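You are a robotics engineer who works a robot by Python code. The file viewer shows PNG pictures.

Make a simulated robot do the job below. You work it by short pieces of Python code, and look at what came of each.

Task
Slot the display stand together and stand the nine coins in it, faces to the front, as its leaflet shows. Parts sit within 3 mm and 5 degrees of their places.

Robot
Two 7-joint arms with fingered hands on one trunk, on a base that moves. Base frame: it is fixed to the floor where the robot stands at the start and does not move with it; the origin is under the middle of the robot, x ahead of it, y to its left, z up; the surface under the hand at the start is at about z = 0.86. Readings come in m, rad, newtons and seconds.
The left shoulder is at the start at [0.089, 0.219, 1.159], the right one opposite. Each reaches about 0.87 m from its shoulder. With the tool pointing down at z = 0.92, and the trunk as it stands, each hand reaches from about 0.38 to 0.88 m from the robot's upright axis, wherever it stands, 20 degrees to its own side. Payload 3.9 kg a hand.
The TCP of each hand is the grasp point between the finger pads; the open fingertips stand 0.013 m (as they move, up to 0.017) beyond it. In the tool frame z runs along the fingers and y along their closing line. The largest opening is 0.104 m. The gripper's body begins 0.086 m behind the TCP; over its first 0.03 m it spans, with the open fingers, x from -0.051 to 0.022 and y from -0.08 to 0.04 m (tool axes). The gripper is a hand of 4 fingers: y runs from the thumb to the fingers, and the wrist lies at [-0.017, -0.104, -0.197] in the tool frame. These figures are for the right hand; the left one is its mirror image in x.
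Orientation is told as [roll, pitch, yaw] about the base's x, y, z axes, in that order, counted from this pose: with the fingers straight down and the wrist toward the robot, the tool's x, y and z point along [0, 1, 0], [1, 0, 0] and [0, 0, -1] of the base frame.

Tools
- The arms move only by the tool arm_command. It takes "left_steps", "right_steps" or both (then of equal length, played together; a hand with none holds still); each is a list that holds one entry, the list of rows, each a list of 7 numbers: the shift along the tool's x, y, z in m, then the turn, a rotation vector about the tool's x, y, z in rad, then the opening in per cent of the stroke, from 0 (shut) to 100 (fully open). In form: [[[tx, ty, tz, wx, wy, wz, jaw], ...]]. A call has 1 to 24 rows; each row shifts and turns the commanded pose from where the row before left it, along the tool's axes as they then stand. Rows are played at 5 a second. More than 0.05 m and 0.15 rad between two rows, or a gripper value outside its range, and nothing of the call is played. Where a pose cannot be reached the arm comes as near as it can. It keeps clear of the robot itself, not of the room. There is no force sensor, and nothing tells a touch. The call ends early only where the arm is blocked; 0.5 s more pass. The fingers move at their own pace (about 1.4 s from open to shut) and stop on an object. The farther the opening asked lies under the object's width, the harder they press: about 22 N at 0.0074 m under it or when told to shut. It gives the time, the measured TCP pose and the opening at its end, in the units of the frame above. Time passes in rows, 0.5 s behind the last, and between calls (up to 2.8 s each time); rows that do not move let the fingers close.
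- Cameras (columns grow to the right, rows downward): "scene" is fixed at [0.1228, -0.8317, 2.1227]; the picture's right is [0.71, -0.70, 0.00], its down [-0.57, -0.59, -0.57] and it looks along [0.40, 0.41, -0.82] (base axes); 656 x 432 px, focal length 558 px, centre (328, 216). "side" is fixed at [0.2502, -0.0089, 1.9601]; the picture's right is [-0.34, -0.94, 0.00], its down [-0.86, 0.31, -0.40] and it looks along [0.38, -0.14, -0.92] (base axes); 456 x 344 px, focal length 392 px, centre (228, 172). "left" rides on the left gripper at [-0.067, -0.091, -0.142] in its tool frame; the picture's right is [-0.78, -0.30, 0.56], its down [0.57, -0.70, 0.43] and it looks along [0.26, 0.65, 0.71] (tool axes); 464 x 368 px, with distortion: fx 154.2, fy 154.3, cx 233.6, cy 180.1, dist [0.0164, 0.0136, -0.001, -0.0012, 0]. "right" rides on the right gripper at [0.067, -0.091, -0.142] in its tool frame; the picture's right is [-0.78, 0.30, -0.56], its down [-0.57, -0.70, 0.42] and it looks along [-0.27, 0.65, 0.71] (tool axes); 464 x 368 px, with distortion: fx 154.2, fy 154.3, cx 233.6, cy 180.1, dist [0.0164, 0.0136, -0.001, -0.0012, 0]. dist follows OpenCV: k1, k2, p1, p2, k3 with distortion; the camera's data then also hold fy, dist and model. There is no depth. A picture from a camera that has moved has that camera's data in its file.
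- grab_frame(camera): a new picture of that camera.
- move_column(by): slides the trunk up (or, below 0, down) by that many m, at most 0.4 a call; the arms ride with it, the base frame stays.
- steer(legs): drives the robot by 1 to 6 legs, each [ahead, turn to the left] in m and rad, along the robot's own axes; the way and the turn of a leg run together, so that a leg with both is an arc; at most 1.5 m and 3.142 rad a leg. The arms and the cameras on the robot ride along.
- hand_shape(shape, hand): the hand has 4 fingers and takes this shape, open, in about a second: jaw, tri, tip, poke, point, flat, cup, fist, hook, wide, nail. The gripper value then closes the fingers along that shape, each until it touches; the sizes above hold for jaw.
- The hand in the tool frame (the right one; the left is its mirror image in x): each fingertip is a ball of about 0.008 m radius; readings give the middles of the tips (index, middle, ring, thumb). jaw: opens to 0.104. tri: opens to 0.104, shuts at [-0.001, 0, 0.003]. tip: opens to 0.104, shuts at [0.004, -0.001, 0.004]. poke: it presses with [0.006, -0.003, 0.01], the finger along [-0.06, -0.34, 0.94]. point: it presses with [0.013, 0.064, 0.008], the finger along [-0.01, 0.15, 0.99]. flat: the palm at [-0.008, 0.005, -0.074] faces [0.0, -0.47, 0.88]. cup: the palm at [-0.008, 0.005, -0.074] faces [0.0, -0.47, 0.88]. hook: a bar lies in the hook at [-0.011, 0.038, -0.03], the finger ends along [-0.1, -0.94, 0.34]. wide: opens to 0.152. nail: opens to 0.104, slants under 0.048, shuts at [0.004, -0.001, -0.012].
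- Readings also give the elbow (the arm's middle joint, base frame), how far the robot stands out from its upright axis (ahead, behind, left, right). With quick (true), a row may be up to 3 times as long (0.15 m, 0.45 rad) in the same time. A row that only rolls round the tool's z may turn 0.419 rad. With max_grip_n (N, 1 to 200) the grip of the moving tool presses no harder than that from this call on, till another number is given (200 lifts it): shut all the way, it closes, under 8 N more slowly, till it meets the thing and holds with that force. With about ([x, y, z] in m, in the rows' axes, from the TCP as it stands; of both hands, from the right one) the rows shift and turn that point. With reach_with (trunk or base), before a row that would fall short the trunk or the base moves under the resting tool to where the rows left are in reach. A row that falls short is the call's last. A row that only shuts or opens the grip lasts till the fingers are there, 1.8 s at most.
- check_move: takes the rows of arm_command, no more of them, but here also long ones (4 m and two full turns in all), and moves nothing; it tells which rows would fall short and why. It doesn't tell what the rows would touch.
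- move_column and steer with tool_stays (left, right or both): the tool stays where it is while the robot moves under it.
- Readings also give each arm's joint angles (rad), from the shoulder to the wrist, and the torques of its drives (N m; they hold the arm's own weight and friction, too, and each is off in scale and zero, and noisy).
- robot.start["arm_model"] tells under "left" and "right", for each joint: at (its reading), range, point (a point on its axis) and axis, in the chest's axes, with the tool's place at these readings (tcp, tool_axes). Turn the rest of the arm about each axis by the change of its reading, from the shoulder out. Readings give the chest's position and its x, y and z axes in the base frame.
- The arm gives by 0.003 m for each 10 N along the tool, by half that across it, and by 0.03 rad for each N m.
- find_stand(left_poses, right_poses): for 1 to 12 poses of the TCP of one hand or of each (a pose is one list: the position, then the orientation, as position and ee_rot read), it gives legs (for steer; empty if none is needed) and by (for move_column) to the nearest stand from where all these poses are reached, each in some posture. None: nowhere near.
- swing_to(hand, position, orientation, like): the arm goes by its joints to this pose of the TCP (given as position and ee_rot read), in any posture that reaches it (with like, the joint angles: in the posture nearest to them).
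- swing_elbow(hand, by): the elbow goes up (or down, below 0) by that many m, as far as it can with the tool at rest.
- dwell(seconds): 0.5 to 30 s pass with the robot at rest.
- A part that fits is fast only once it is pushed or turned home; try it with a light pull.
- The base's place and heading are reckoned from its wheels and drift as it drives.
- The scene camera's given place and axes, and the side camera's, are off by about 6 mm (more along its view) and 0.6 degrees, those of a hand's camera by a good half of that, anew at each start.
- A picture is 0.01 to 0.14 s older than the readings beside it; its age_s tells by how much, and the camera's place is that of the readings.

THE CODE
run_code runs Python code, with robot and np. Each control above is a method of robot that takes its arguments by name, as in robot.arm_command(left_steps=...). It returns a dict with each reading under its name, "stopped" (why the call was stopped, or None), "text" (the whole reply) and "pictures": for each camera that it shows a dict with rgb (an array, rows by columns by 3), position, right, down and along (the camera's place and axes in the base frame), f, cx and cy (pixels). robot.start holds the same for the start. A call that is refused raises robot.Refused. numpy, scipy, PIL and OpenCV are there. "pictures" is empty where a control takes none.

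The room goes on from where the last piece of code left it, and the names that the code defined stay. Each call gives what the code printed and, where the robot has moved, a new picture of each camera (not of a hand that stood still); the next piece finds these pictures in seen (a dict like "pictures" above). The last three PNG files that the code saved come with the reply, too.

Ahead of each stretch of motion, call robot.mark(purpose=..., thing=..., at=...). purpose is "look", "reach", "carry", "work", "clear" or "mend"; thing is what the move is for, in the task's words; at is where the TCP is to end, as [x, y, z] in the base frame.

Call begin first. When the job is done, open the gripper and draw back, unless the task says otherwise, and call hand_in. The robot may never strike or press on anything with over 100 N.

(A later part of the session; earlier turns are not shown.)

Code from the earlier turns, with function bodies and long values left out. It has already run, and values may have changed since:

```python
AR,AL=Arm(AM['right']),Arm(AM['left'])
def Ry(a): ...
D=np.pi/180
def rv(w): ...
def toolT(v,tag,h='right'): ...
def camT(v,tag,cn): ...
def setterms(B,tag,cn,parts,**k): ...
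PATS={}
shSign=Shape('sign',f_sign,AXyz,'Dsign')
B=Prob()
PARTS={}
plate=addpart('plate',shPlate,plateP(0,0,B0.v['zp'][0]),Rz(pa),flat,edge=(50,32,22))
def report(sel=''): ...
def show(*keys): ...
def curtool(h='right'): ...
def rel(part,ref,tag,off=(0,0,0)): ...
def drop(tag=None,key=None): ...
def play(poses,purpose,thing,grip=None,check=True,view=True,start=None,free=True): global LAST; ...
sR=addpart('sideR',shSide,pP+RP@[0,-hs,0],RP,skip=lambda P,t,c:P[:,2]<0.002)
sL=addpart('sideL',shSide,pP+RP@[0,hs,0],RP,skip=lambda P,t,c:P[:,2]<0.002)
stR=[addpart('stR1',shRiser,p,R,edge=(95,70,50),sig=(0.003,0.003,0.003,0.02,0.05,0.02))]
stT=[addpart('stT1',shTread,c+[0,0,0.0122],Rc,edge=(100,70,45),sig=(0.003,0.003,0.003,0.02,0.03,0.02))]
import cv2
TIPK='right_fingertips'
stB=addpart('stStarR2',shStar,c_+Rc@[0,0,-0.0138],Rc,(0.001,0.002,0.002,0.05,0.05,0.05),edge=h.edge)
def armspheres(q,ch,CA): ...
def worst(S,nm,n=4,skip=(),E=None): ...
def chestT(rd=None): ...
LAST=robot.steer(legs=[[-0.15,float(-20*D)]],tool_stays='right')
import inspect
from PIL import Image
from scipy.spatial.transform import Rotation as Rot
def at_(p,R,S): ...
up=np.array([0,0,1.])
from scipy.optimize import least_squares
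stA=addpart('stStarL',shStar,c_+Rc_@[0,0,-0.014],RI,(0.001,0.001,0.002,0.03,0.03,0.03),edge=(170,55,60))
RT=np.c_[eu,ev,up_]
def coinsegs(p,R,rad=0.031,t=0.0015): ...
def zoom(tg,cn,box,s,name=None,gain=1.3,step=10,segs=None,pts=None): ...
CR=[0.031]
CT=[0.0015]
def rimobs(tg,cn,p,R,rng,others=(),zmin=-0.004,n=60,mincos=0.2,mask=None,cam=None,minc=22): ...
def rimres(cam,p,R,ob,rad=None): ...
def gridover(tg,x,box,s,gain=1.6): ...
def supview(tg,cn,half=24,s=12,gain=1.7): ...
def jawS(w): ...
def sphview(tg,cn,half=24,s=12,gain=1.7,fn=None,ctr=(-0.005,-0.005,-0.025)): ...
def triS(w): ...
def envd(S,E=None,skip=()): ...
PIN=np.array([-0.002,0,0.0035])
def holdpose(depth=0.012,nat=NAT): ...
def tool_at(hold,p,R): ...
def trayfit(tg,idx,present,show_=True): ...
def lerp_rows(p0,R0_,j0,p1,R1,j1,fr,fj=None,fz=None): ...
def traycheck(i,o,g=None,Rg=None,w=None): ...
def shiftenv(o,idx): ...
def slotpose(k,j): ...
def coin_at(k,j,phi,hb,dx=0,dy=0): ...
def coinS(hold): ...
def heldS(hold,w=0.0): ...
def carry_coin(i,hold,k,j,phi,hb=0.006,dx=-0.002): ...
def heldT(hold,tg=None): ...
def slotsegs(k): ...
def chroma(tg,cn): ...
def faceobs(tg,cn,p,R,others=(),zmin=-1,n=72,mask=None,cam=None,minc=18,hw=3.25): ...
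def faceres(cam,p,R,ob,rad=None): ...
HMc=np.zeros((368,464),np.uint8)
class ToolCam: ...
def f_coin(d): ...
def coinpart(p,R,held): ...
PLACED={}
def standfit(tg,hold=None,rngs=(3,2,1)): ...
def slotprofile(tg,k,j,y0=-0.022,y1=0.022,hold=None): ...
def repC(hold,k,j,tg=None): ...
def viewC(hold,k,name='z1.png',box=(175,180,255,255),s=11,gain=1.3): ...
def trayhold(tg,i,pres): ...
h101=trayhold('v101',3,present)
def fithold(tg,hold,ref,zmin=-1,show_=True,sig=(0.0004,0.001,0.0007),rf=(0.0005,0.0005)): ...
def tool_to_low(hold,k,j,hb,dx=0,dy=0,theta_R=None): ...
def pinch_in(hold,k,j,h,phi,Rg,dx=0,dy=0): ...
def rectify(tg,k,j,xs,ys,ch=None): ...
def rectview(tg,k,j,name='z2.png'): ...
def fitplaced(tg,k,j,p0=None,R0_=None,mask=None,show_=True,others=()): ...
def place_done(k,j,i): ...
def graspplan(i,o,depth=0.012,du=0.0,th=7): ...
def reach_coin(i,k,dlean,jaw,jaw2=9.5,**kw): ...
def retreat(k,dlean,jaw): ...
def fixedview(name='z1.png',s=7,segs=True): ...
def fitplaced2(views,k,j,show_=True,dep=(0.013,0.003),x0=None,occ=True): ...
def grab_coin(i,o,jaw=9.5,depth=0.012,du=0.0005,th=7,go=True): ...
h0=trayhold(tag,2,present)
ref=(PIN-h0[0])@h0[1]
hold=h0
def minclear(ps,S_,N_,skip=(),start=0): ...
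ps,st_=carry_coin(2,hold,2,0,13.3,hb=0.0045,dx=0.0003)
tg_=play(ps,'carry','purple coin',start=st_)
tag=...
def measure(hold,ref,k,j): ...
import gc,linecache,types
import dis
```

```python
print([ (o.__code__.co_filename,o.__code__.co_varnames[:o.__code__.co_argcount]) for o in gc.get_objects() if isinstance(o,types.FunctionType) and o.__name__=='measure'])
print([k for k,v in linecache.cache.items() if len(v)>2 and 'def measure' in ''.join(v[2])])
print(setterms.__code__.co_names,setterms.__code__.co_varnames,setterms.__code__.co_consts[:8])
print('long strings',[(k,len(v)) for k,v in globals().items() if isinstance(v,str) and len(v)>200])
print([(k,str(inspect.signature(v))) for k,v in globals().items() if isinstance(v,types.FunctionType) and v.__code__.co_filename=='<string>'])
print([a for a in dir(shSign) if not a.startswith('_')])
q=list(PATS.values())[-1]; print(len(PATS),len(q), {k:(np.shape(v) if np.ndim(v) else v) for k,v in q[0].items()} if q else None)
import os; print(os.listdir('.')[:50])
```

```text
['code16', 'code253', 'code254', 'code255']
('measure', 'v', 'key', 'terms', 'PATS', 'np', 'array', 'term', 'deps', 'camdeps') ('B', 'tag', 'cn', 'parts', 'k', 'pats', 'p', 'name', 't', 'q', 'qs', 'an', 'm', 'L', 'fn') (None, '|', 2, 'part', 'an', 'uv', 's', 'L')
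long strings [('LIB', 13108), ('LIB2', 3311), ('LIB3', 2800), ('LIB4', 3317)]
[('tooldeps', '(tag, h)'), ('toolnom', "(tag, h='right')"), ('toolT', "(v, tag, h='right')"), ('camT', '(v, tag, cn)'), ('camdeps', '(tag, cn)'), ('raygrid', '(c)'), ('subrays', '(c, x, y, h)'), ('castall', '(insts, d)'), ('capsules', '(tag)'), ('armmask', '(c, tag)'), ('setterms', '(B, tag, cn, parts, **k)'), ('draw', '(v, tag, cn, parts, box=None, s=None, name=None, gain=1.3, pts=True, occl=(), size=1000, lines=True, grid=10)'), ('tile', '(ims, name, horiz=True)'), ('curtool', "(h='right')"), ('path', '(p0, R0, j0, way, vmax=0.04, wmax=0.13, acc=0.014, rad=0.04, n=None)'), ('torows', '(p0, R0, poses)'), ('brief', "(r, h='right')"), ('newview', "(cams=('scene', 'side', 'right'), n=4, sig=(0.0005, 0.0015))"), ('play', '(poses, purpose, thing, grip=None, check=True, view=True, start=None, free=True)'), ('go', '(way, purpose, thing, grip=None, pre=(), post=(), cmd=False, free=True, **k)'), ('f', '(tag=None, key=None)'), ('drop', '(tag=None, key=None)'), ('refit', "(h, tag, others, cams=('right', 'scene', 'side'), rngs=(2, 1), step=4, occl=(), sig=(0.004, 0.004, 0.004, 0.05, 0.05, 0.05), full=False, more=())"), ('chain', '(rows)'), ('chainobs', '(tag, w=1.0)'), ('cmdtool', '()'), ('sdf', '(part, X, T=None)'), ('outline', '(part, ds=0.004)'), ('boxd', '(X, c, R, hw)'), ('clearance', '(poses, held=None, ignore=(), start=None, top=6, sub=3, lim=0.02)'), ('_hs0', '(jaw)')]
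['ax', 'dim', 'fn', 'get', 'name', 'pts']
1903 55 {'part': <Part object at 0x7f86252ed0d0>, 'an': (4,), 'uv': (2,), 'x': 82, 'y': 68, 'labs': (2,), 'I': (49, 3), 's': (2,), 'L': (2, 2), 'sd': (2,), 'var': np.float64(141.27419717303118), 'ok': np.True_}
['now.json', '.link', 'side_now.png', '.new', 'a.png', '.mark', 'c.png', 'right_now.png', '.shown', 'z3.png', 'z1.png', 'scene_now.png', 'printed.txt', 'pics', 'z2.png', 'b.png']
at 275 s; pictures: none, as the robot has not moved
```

```python
import ast
for nm_ in ('LIB','LIB2','LIB3','LIB4'):
    src=globals()[nm_]; print(nm_,[n.name for n in ast.parse(src).body if isinstance(n,(ast.FunctionDef,ast.ClassDef))])
src=[globals()[nm_] for nm_ in ('LIB','LIB2','LIB3','LIB4') if 'def measure' in globals()[nm_]][-1]
node=[n for n in ast.parse(src).body if isinstance(n,ast.FunctionDef) and n.name=='measure'][0]
code_=ast.get_source_segment(src,node); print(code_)
later=[k for k,v in linecache.cache.items() if len(v)>2 and k.startswith('code') and ("measure" in ''.join(v[2])) ]; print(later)
```

```text
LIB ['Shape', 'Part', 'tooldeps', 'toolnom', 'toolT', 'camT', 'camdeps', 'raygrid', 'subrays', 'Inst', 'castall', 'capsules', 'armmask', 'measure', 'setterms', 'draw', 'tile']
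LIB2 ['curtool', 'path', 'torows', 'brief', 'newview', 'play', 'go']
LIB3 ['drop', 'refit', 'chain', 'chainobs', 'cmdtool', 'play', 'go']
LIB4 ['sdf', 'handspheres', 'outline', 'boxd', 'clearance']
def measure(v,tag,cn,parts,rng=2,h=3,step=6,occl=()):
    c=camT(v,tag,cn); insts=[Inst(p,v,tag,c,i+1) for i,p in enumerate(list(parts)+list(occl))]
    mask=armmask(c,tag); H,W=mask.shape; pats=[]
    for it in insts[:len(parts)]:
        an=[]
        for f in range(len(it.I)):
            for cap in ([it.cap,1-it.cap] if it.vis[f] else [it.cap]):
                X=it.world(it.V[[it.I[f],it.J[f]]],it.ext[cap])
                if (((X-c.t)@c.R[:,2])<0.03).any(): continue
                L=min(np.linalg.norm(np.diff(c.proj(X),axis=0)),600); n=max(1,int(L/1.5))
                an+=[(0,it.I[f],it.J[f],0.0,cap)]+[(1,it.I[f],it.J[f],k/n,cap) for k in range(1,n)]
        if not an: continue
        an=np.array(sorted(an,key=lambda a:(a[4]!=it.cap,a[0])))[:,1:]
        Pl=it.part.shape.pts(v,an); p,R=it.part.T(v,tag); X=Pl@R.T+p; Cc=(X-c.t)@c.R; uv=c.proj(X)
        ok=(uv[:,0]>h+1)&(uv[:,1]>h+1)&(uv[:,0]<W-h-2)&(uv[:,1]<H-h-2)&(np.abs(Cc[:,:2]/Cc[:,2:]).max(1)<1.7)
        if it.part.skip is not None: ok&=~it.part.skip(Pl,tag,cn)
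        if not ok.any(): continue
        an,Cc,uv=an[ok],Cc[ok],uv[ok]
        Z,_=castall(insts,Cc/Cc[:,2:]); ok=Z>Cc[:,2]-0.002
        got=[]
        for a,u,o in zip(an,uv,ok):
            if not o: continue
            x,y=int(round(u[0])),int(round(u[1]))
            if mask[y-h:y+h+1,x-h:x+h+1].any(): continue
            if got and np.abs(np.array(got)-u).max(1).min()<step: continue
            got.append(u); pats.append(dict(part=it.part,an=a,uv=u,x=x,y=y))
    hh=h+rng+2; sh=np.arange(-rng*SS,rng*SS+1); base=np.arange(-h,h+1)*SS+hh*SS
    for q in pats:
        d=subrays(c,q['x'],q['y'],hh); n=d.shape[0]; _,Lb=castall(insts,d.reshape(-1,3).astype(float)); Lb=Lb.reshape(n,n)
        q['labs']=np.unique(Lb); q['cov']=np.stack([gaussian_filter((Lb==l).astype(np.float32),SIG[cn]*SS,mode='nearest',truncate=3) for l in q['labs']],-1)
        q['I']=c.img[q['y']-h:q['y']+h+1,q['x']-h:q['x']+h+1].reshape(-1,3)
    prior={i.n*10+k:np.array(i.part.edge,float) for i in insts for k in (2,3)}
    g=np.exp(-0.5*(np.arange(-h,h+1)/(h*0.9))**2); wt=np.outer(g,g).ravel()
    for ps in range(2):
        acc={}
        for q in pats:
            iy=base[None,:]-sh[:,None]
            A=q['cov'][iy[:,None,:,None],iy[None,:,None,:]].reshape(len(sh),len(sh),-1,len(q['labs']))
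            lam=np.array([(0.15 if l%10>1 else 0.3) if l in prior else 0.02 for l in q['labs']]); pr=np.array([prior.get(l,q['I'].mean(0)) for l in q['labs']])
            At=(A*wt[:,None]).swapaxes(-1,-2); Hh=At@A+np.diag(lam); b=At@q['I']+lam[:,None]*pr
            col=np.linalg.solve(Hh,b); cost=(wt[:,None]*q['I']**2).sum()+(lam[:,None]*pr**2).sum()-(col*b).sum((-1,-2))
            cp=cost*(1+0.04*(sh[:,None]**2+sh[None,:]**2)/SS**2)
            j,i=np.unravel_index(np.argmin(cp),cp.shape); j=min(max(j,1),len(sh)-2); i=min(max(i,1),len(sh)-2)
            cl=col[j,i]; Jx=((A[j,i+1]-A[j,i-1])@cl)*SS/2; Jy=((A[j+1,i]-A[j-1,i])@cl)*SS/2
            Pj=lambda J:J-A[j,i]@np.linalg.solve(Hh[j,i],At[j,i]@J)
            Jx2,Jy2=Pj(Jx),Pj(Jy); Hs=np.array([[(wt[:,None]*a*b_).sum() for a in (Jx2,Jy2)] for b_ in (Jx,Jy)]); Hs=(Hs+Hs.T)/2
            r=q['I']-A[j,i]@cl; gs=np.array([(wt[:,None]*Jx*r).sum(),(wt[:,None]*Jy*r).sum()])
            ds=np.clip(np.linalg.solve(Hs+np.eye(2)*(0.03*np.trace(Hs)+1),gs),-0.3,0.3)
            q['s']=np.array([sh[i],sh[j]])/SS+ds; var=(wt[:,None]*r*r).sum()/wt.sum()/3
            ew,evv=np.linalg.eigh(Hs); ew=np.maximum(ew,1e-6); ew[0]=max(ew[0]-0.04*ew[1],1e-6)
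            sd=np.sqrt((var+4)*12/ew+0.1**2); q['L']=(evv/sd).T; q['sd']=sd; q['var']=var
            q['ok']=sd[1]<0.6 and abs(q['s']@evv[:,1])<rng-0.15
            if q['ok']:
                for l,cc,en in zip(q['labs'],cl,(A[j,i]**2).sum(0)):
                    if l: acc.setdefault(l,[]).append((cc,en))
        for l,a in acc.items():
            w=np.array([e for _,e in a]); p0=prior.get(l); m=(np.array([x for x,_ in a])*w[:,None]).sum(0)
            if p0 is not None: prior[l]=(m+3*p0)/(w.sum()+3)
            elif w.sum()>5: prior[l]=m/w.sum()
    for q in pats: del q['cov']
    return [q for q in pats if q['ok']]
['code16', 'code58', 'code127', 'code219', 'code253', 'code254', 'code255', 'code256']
at 275 s; pictures: none, as the robot has not moved
```

```python
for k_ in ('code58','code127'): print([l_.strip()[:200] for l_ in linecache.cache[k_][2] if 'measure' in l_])
exec(code_,globals())
def hovermeasure(hold,ref,k,j):
    hold=fithold(tag,hold,ref,rf=(0.0008,0.0004)); standfit(tag,hold); repC(hold,k,j)
    print('slit',[(np.array(slotprofile(tag,k,jj,hold=hold))*[1000,1000,1]).round(2).tolist() for jj in (-1,0,1) if (k,jj) not in PLACED])
    viewC(hold,k); rectview(tag,k,j); return hold
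hold=hovermeasure(hold,ref,2,0)
HMs=np.zeros((368,464),np.uint8); cv2.fillPoly(HMs,[np.array([(200,200),(225,196),(240,172),(268,138),(300,145),(375,178),(464,160),(464,368),(385,368),(345,285),(293,226),(268,232),(262,238),(250,236),(236,232),(200,232)],np.int32)],1)
P_,R_=fitplaced2([(tag,'right',HMs),('v108','scene',None),('v108','side',None)],2,-1)
Image.fromarray(np.hstack([zoom(tag,'right',(228,218,292,272),14,segs=q) for q in (None,coinsegs(P_,R_,CR[0],CT[0])+slotsegs(2))])).save('z3.png')
```

```text
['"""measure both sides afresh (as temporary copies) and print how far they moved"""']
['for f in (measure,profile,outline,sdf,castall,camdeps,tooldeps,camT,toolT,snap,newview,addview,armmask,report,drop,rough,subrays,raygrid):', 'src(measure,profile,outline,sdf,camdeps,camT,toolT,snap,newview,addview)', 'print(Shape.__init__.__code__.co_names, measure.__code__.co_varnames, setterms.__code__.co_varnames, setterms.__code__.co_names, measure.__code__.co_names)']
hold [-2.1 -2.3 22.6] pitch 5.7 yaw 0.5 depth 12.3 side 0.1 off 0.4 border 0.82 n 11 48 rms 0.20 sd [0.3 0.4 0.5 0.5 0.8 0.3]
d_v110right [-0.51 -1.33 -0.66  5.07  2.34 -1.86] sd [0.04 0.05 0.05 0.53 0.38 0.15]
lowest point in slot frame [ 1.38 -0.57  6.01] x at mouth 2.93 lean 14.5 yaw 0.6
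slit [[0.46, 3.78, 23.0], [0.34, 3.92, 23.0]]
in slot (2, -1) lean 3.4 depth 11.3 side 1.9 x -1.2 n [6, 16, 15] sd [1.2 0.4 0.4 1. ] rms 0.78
at 275 s; pictures: z1.png, z2.png, z3.png
```

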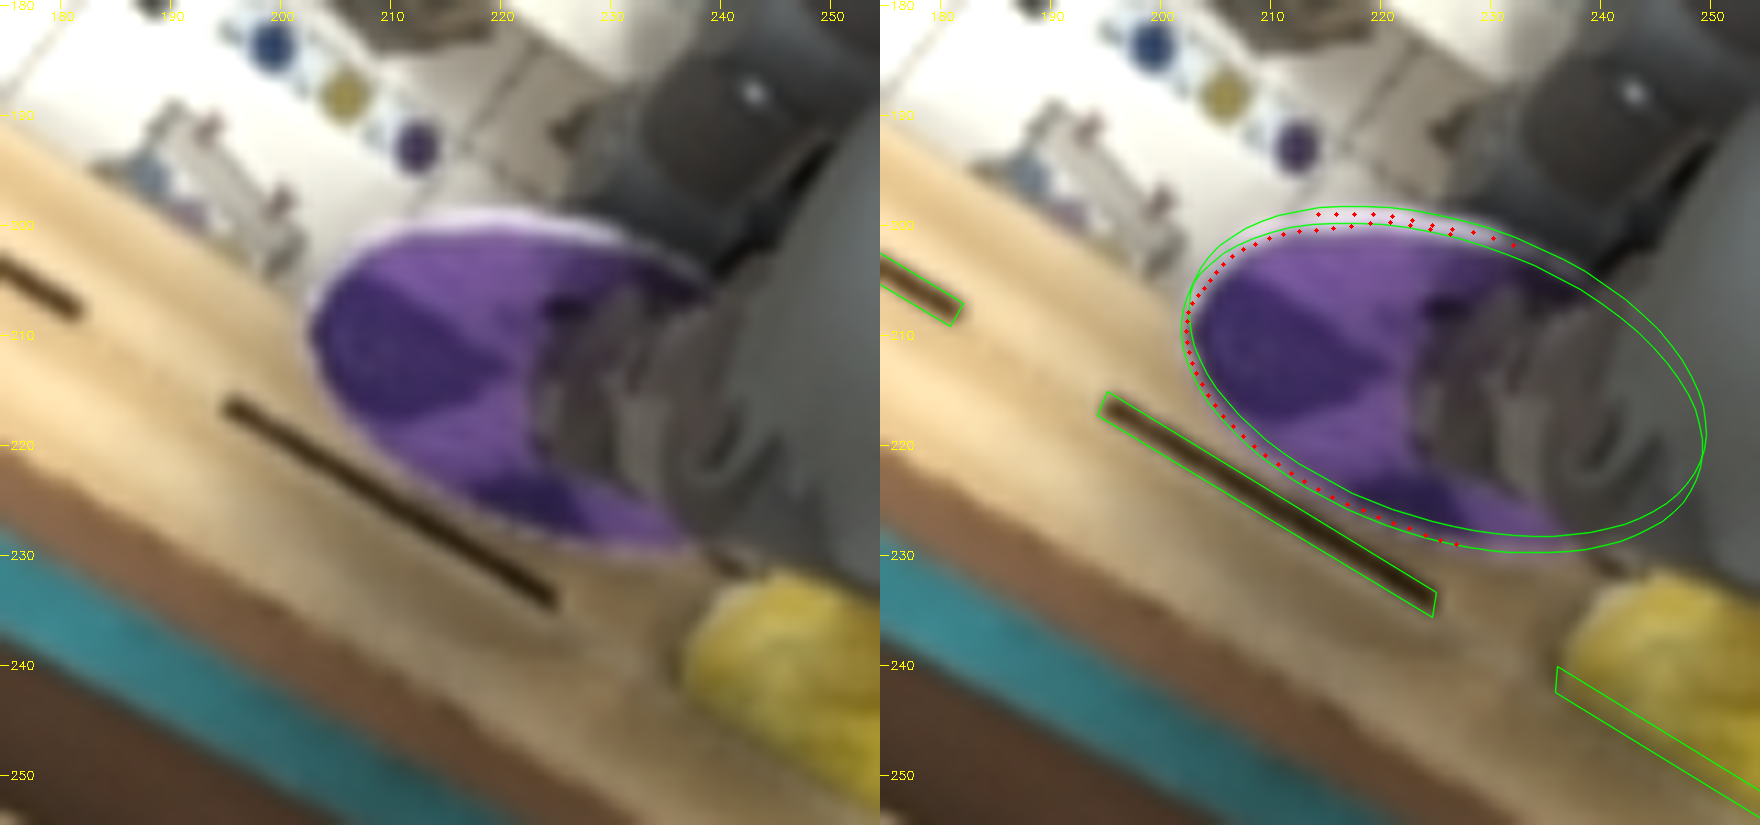

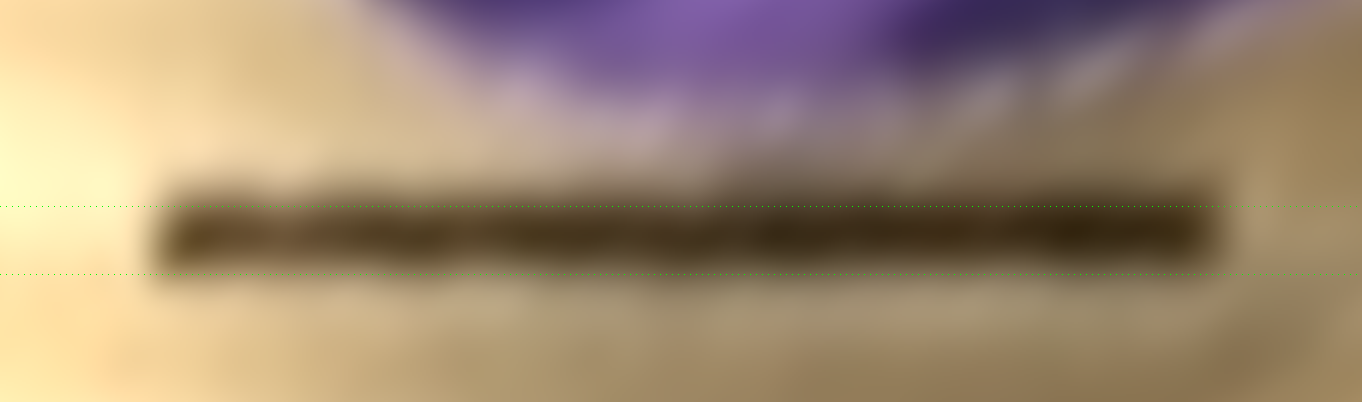

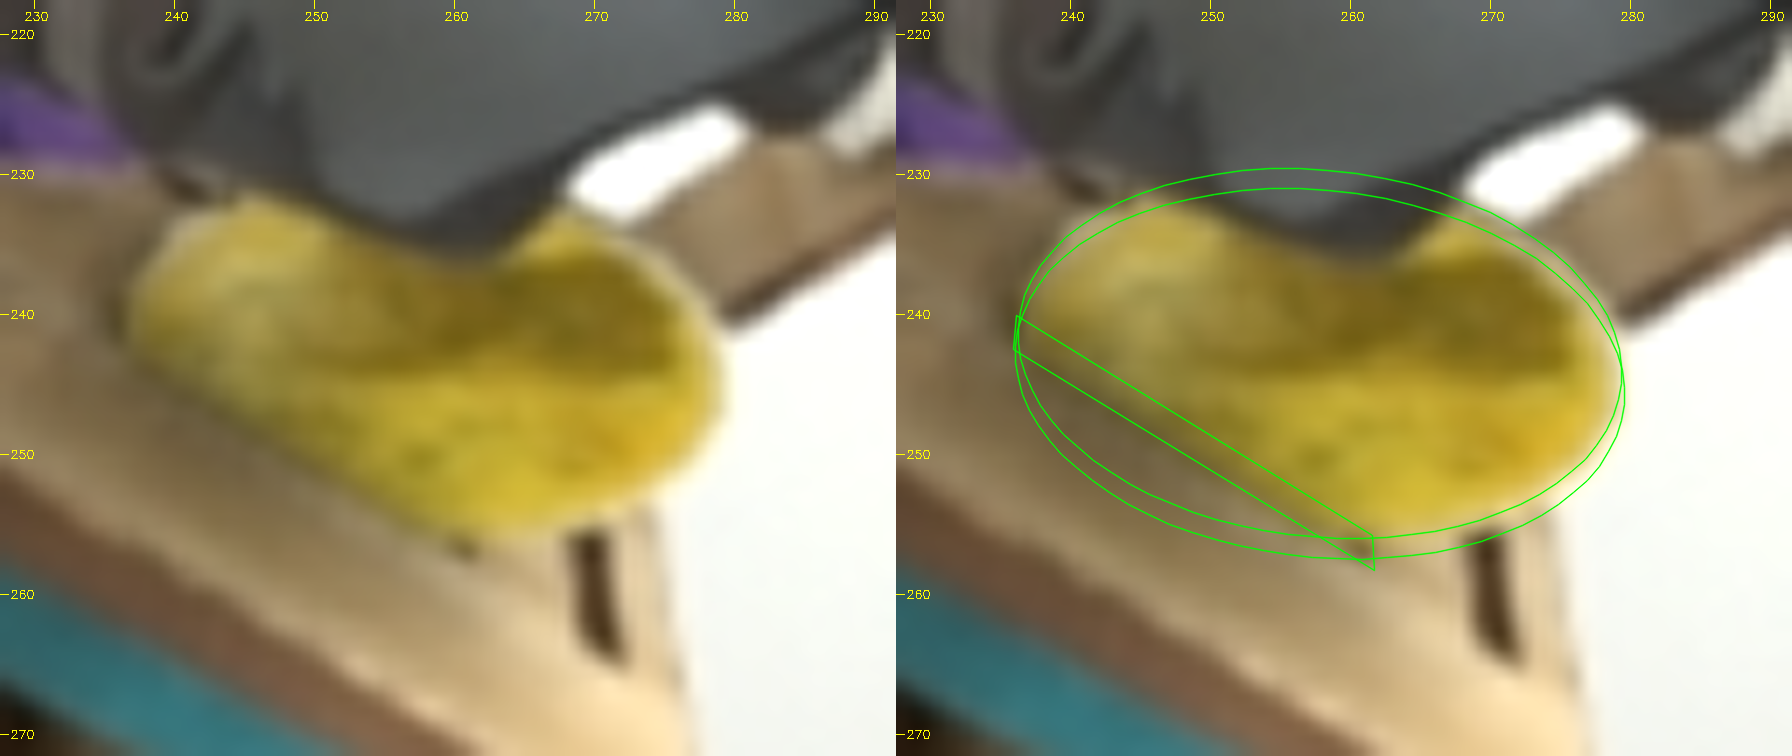

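```python
hv=['v102','v103','v105','v107','v110']
parts_=[sL,sR]+stT+stR
for t_ in ('v104','v106'): drop(t_)
for it in range(2):
    B.solve(free=[p_.key for p_ in parts_]+['d_'+t_+'right' for t_ in hv])
    for t_ in hv:
        oc=[PARTS[k_] for k_ in PARTS if k_=='coin@'+t_][:1]+([v[2] for v in PLACED.values()] if t_=='v110' else [])
        setterms(B,t_,'right',parts_,rng=1,step=4,occl=oc+[stA,stA.clip,stB,stB.clip,plate])
B.solve(free=[p_.key for p_ in parts_]+['d_'+t_+'right' for t_ in hv])
for p_ in parts_: print(p_.key,*[q.round(2) for q in rel(p_,plate,tag)])
for t_ in hv: show('d_'+t_+'right')
report('v110|'); report('v102|'); report('v99|')
for t_ in ('v102','v110'): print(t_,[(np.array(slotprofile(t_,k_,jj))*[1000,1000,1]).round(2).tolist() for k_ in (2,1) for jj in (0,1)])
repC(hold,2,0)
```

```text
sideL@v99 [  0.64 120.     0.34] [-0.08 -0.09 -0.18]
sideR@v99 [  -0.4  -120.08    0.49] [-0.32 -0.03 -0.11]
stT1@v99 [-65.23   0.57  40.43] [ 0.01  0.   -0.16]
stT2@v99 [-5.   -0.49 75.43] [-0.08  0.01 -0.15]
stT3@v99 [ 55.17  -0.1  110.82] [-0.01  0.   -0.02]
stR1@v99 [-85.18  -0.26  27.29] [ 0.03 -0.49 -0.55]
stR2@v99 [-25.17   0.04  62.16] [ 0.02 -0.71 -0.15]
stR3@v99 [35.12  0.26 98.3 ] [ 0.01  0.27 -0.15]
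stS@v99 [ 87.91  -0.   214.02] [ 0.03 -1.7  -0.1 ]
d_v102right [-0.3  -0.9  -0.33  0.54  2.18 -3.73] sd [0.08 0.07 0.11 0.67 0.56 0.31]
d_v103right [-1.19 -0.19 -1.09  1.52  2.89 -3.38] sd [0.08 0.07 0.11 0.66 0.55 0.31]
d_v105right [-1.4  -0.8  -1.06  1.09  1.09 -3.28] sd [0.07 0.06 0.11 0.64 0.55 0.31]
d_v107right [-1.52 -0.4  -0.31  0.83  2.13 -2.7 ] sd [0.07 0.06 0.11 0.62 0.54 0.31]
d_v110right [-0.42 -1.65 -0.8   1.61  0.22 -1.16] sd [0.08 0.07 0.11 0.73 0.58 0.31]
('v110', 'right') sideL@v99:54/1.0 sideR@v99:23/0.9 stT1@v99:44/0.3 stT2@v99:66/1.3 stT3@v99:26/1.0 stR2@v99:42/0.2 stR3@v99:38/0.4 stS@v99:31/0.8
('v102', 'right') sideL@v99:49/1.2 sideR@v99:20/0.9 stT1@v99:56/0.6 stT2@v99:78/1.3 stT3@v99:38/0.8 stR2@v99:41/0.2 stR3@v99:44/0.4 stS@v99:59/0.5
('v99', 'scene') sideL@v99:18/0.6 sideR@v99:20/0.7 stT1@v99:16/0.6 stT2@v99:16/0.7 stT3@v99:16/0.7 stR1@v99:16/0.6 stR2@v99:15/0.2 stR3@v99:16/0.6 stS@v99:33/1.3
('v99', 'side') sideL@v99:15/1.0 sideR@v99:14/0.7 stT1@v99:15/0.5 stT2@v99:16/0.7 stT3@v99:16/0.5 stR1@v99:12/0.7 stR2@v99:15/0.2 stR3@v99:15/0.6 stS@v99:30/1.3
v102 [[-0.18, 3.67, 23.0], [-0.02, 3.81, 23.0], [-0.13, 3.45, 23.0], [-0.22, 3.48, 22.0]]
v110 [[0.35, 3.81, 23.0], [0.21, 3.91, 23.0], [-0.14, 3.45, 23.0], [-0.11, 3.46, 23.0]]
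lowest point in slot frame [ 1.1  -0.14  6.16] x at mouth 2.71 lean 14.7 yaw 0.5
at 275 s; pictures: none, as the robot has not moved
```

```python
def fitplaced3(views,k,j,show_=True,dep=(0.0115,0.002),xs=0.0006,occ=True,hand=None):
    """rim ridge and face outline; views: (tag,camera,mask)"""
    p,R=slotpose(k,j); x=np.array([2*D,dep[0],0,0,0.0006]); cams=[camT(B.v,t_,cn) for t_,cn,_ in views]
    others=[v[1] for kk,v in PLACED.items() if kk!=(k,j)] if occ else []
    def pose(x): Rc=R@Ry(-x[0]); return p+R@[x[3],x[2],-0.0055]+Rc[:,2]*(CR[0]+0.0055-x[1]),Rc
    for rng in (2,1.5,1.2):
        ro=[rimobs(t_,cn,*pose(x),rng,others,zmin=-0.012,n=72 if cn=='right' else 24,mask=m,cam=cam,minc=12,mincos=0.1) for (t_,cn,m),cam in zip(views,cams)]
        fo=[faceobs(t_,cn,*pose(x),others,zmin=-0.014,mask=m,cam=cam,n=72) if cn=='right' else [] for (t_,cn,m),cam in zip(views,cams)]
        def fn(x):
            P_,R_=pose(x); out=[(x-[0,dep[0],0,0,0.0006])/[0.3,dep[1],0.003,xs,0.0004]]
            for v_,cam,o,f in zip(views,cams,ro,fo):
                if o: out.append(rimres(cam,P_,R_,o)/(0.35 if v_[1]=='right' else 0.6))
                if f: out.append(faceres(cam,P_,R_,f,CR[0]-x[4])/0.7)
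            return np.concatenate(out)
        res=least_squares(fn,x,loss='soft_l1',x_scale=[0.02,1e-3,1e-3,1e-3,1e-3]); x=res.x
    P_,R_=pose(x)
    if show_: print('in slot',(k,j),'lean %.1f depth %.1f side %.1f x %.1f border %.1f'%tuple(x*[1/D,1e3,1e3,1e3,1e3]),'centre',(R.T@(P_-p)*1000).round(1),'n',[(len(o),len(f)) for o,f in zip(ro,fo)],'sd',(np.sqrt(np.diag(np.linalg.inv(res.jac.T@res.jac)))*[1/D,1e3,1e3,1e3,1e3]).round(1),'rms %.2f'%np.sqrt(np.mean(res.fun**2)))
    fitplaced3.pts=[o[1] for o in ro[0]+fo[0]]; return P_,R_
P_,R_=fitplaced3([('v110','right',HMs)],2,-1)
P_,R_=fitplaced3([('v110','right',HMs),('v108','scene',None),('v108','side',None),('v110','scene',None)],2,-1)
Image.fromarray(np.hstack([zoom('v110','right',(228,218,292,272),14,segs=q,pts=w_) for q,w_ in ((None,None),(coinsegs(P_,R_,CR[0],CT[0])+slotsegs(2),fitplaced3.pts))])).save('z3.png')
rectview('v110',2,-1)
```

```text
in slot (2, -1) lean 3.4 depth 12.7 side 0.4 x 1.2 border 0.7 centre [-0.2  0.4 18.8] n [(10, 33)] sd [1.3 0.9 1.  1.3 0.2] rms 0.65
in slot (2, -1) lean 4.5 depth 11.1 side 2.2 x -0.2 border 0.9 centre [-2.2  2.2 20.4] n [(9, 33), (11, 0), (11, 0), (11, 0)] sd [0.7 0.4 0.4 0.5 0.2] rms 0.69
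at 275 s; pictures: z3.png, z2.png
```

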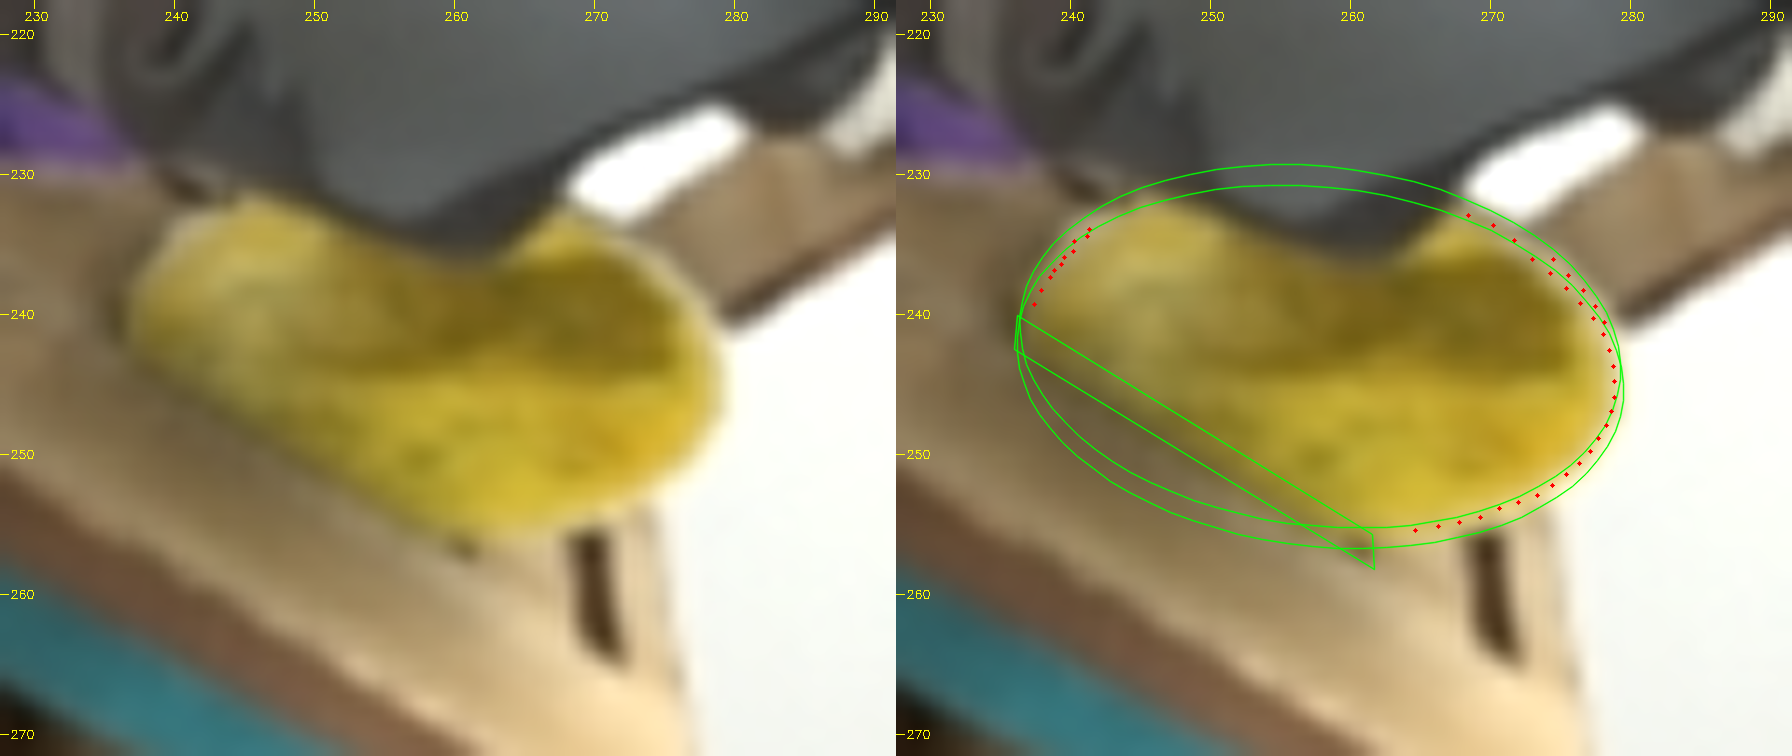

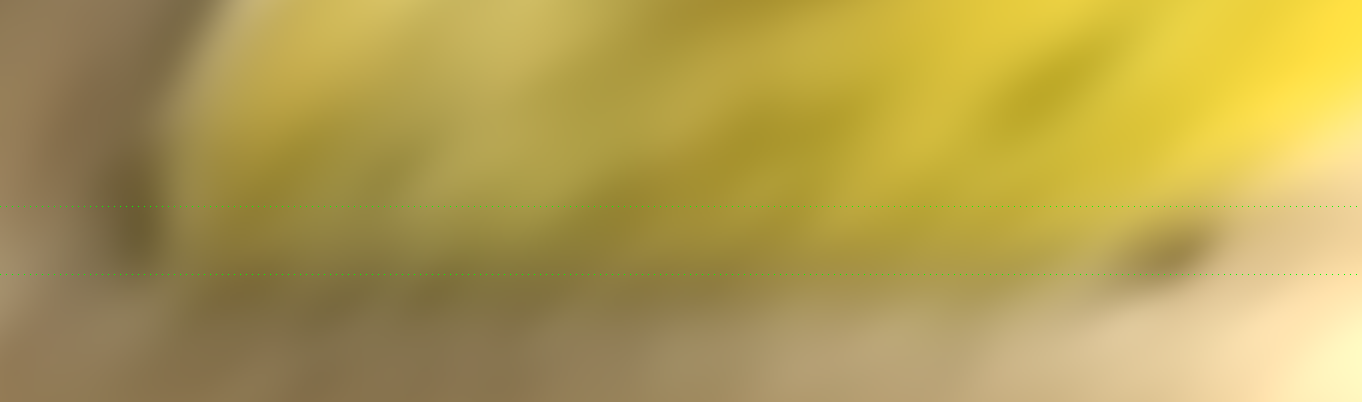

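```python
hold1=fithold('v103',h101,(PIN-h101[0])@h101[1],rf=(0.0008,0.0004))
for t_ in ('v104','v106'):
    for rng in (2,1):
        setterms(B,t_,'right',parts_,rng=rng,step=4,occl=[PARTS['coin@'+t_],stA,stA.clip,stB,stB.clip,plate]); B.solve(free=['d_'+t_+'right'])
for t_ in ('v103','v104','v105'):
    repC(hold1,2,-1,t_); print('   slit',(np.array(slotprofile(t_,2,0))*[1000,1000,1]).round(2))
hh=fithold('v104',hold1,(PIN-h101[0])@h101[1],rf=(0.0008,0.0004),zmin=-0.028); repC(hh,2,-1,'v104')
for t_ in ('v106','v107'):
    tp_,tR_=toolT(B.v,t_); p,R=slotpose(2,-1); print(t_,'pinch in slot frame',(R.T@(tp_+tR_@PIN-p)*1000).round(2))
xs=np.arange(0,0.0121,0.001); print(xs*1000)
for y in (0.005,0,-0.005): print((rectify('v110',2,0,xs,np.linspace(y-0.002,y+0.002,5)).mean(1)).round(0).astype(int).T.tolist())
```

```text
hold [-2.2 -2.6 23.6] pitch 6.9 yaw -0.2 depth 11.3 side 0.2 off 0.1 border 0.85 n 9 50 rms 0.31 sd [0.3 0.4 0.5 0.5 0.8 0.3]
lowest point in slot frame [-0.33  0.91  1.11] x at mouth -0.08 lean 12.9 yaw 0.1
   slit [-0.15  3.65 23.  ]
lowest point in slot frame [-0.24  2.16 -0.36] x at mouth -0.32 lean 13.2 yaw 0.2
   slit [-0.14  3.66 23.  ]
lowest point in slot frame [ 0.78  0.04 -6.07] x at mouth -0.60 lean 12.8 yaw 0.1
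   slit [-0.12  3.7  23.  ]
hold [-1.7 -2.5 23.5] pitch 7.1 yaw -0.0 depth 11.4 side -0.3 off 0.0 border 0.89 n 11 38 rms 0.26 sd [0.4 0.4 0.5 0.6 0.8 0.3]
lowest point in slot frame [-0.34  2.67 -0.29] x at mouth -0.40 lean 13.1 yaw 0.3
v106 pinch in slot frame [-2.94  1.32 40.35]
v107 pinch in slot frame [-2.16  0.45 38.01]
[ 0.  1.  2.  3.  4.  5.  6.  7.  8.  9. 10. 11. 12.]
[[45, 52, 75, 98, 111, 116, 112, 101, 89, 79, 73, 66, 58], [35, 41, 62, 85, 98, 102, 98, 86, 73, 63, 57, 50, 43], [20, 26, 48, 71, 87, 97, 101, 99, 96, 93, 92, 89, 83]]
[[43, 51, 70, 88, 98, 102, 100, 92, 83, 77, 76, 77, 78], [33, 40, 59, 76, 86, 89, 86, 76, 65, 59, 57, 58, 58], [19, 27, 46, 65, 79, 90, 96, 96, 94, 95, 98, 101, 103]]
[[37, 42, 57, 71, 81, 87, 89, 84, 77, 72, 72, 73, 75], [28, 33, 48, 61, 70, 76, 77, 70, 61, 55, 53, 53, 55], [16, 21, 36, 52, 65, 77, 87, 89, 88, 89, 92, 95, 99]]
at 275 s; pictures: none, as the robot has not moved
```

```python
BX=0.00137
def enter(hold,k,j,h=0.006,dy=0.0):
    so=np.nanmedian([slotprofile(tag,k,jj,hold=hold)[0] for jj in (-1,0,1) if (k,jj) not in PLACED and jj>=j]); so=0 if not np.isfinite(so) else so
    tp,tR=curtool(); low=repC(hold,k,j); P_,R_=heldT(hold); p,R=slotpose(k,j); phi=np.arcsin((R.T@R_[:,0])[2])/D
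    g,Rg=tool_to_low(hold,k,j,0.001,dx=BX+so,dy=dy)
    ps=[(tp+(g-tp)*np.array([0.85,0.85,0.5]),Rg,0),(g,Rg,0),(g-up*0.003,Rg,0),(*pinch_in(hold,k,j,h,min(phi,11.0),Rg,dx=BX+so,dy=dy),0)]
    print('slit %.2f'%(so*1000),[(R.T@(q[0]-tp)*1000).round(1).tolist() for q in ps]); return ps,so
ps,so=enter(hold,2,0)
tg_=play(ps,'carry','purple coin')
if tg_: tag=tg_
standfit(tag,hold); repC(hold,2,0)
hh=fithold(tag,hold,ref,rf=(0.0008,0.0003),zmin=-0.022); repC(hh,2,0)
viewC(hh,2); rectview(tag,2,0)
```

```text
lowest point in slot frame [ 1.1  -0.14  6.16] x at mouth 2.71 lean 14.7 yaw 0.5
slit 0.28 [[0.5, 0.2, -2.6], [0.6, 0.3, -5.2], [0.6, 0.3, -8.2], [4.3, 0.3, -11.4]]
t 275.9 stopped None pos [0.6885, -0.534, 1.0348] rpy [  0.1 -20.5 -10.1] w 0.0003 
 q [-0.126, 1.321, 0.052, 1.861, 0.656, -0.752, 0.817] elbow [0.1747, -0.5629, 1.1514] chest z 1.2247 
 tau [7.76, 9.31, 11.96, 2.43, -1.61, 0.49, 0.07] 
 tips [[0.007, 0.0037, 0.0042], [-0.0105, 0.0045, 0.0027], [-0.0293, -0.0044, -0.0641], [-0.0003, -0.0076, 0.0013]]
["right joints allow a turn about the tool's z of: [1.745, -0.349]"]
v111 4 rows; off goal mm [ 1.76  1.79 -0.57] deg [-0.08  0.04  0.02]
d_v111right [-1.57  0.44 -1.09 -0.06  0.28 -2.23] sd [0.03 0.04 0.04 0.46 0.33 0.14]
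lowest point in slot frame [ 6.1  -0.3  -5.54] x at mouth 4.64 lean 14.7 yaw -0.0
hold [-2.1 -3.9 22.2] pitch 10.4 yaw 0.2 depth 12.5 side 0.1 off 0.4 border 0.78 n 10 29 rms 0.23 sd [0.4 0.4 0.6 1.  1.  0.3]
lowest point in slot frame [ 2.01 -0.29 -6.25] x at mouth 0.91 lean 10.0 yaw -0.3
at 276 s; pictures: scene, right, side, z1.png, z2.png
```

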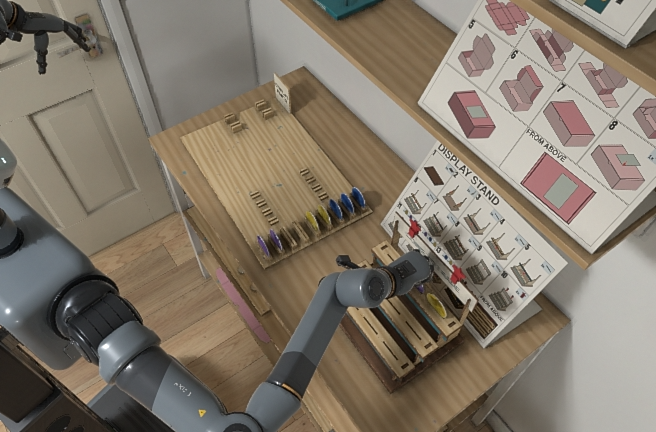

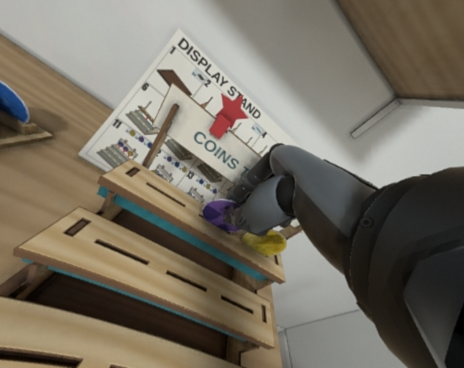

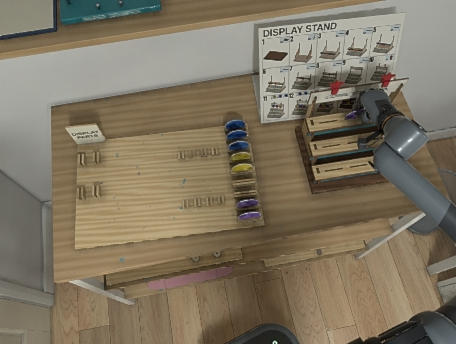

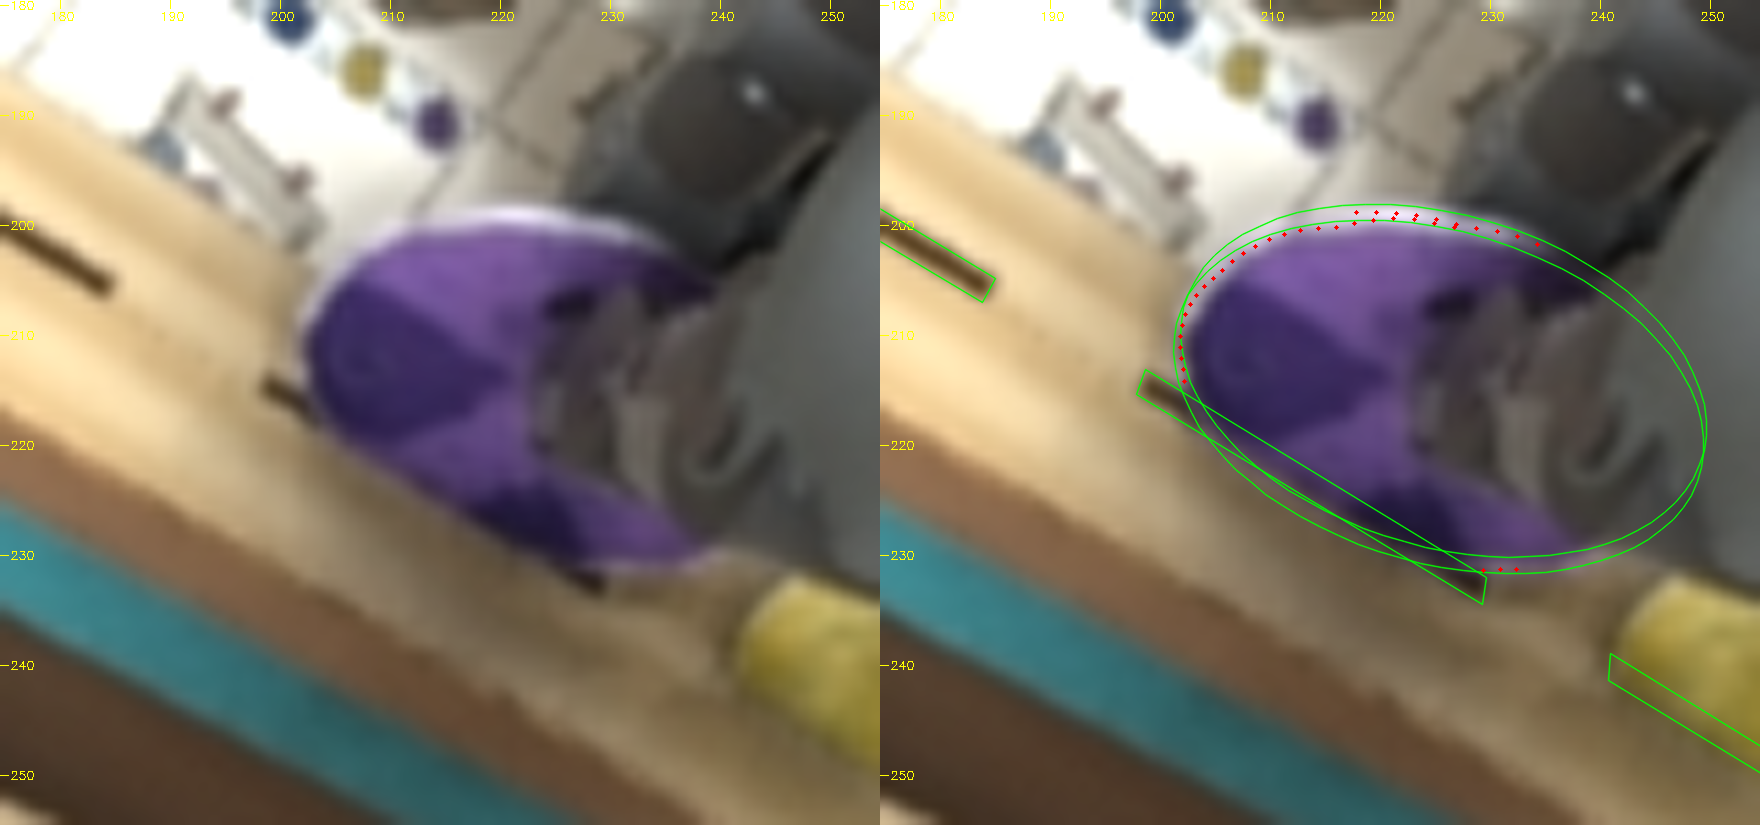

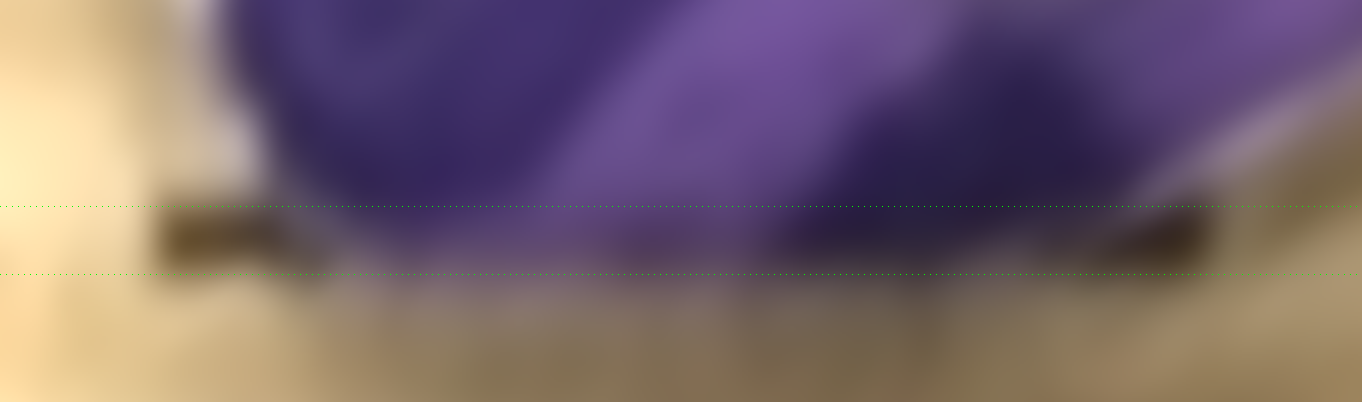

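```python
def seatrows(hold,k,j,theta,xp,steps,hs=0.0116,dy=0.0):
    """from where it is to upright on the floor; xp: where the pinch ends across the slot"""
    tp,tR=curtool(); p,R=slotpose(k,j); c0=R.T@(tp+tR@PIN-p); L=(PIN-hold[0])@hold[1]; th0=np.arcsin(tR[2,1])/D; c1=np.array([xp,dy+L[1],L[2]+CR[0]-hs]); ps=[]
    for fx,fz in steps:
        Rn=rv(-R[:,1]*(theta-th0)*fx*D)@tR; ps.append((p+R@(c0+(c1-c0)*[fx,fx,fz])-Rn@PIN,Rn,0))
    print('pinch',(c0*1000).round(1),'->',(c1*1000).round(1),'lean %.1f'%th0); return ps
ps=seatrows(hh,2,0,25,0.0024,[(0.35,0.3),(0.7,0.6),(0.95,0.85),(1,1)])
for q in ps: print(worst(at_(q[0],q[1],triS(0)[0]),triS(0)[1],3))
print('open',worst(at_(ps[-1][0],ps[-1][1],triS(0.008)[0]),triS(0)[1],3))
tg_=play(ps,'carry','purple coin')
if tg_: tag=tg_
def seatview(k,j,hold):
    standfit(tag,hold); tp,tR=curtool(); p,R=slotpose(k,j); print('pinch in slot frame',(R.T@(tp+tR@PIN-p)*1000).round(2))
    P_,R_=fitplaced3([(tag,'right',HMc)],k,j,dep=(0.011,0.0006)); hh=(tR.T@(P_-tp),tR.T@R_); fithold.obs=([],[]); viewC(hh,k); rectview(tag,k,j)
    tips_=np.array(LAST[TIPK]); print('tips across the slot',((tp+tips_[[0,1,3]]@tR.T-p)@R*1000).round(1).tolist()); return P_,R_
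seatview(2,0,hh);
```

```text
pinch [-6.4 -0.3 43.7] -> [ 2.4  0.1 39. ] lean 20.4
middle-sign 9; index-sign 18; ring-sign 23
middle-sign 8; index-sign 15; ring-sign 21
middle-sign 6; index-sign 13; ring-sign 20
middle-sign 6; index-sign 13; ring-sign 20
open middle-sign 3; index-sign 9; ring-sign 20
t 277.0 stopped None pos [0.6955, -0.5361, 1.0298] rpy [  0.2 -24.9 -10.3] w 0.0003 
 q [-0.122, 1.244, 0.042, 1.845, 0.52, -0.698, 0.848] elbow [0.1713, -0.5612, 1.1284] chest z 1.2226 
 tau [8.83, 8.95, 11.32, 2.44, -1.64, 0.74, 0.0] 
 tips [[0.0064, 0.0049, 0.005], [-0.0112, 0.0061, 0.0045], [-0.0293, -0.0044, -0.0641], [-0.0002, -0.0089, 0.0027]]
["right joints allow a turn about the tool's z of: [3.316, -0.349]"]
v112 4 rows; off goal mm [0.5  2.11 0.94] deg [-0.13  0.28  0.07]
d_v112right [-1.18 -1.96 -1.27  0.54  0.27 -0.57] sd [0.03 0.03 0.04 0.45 0.33 0.13]
pinch in slot frame [-0.59  0.32 39.42]
in slot (2, 0) lean 3.0 depth 10.9 side 0.5 x 0.2 border 0.5 centre [-1.1  0.5 20.6] n [(11, 20)] sd [1.  0.6 0.3 0.6 0.2] rms 0.51
tips across the slot [[4.6, 8.7, 40.1], [5.3, -8.9, 41.0], [-9.0, 2.2, 36.4]]
at 277 s; pictures: scene, right, side, z1.png, z2.png
```

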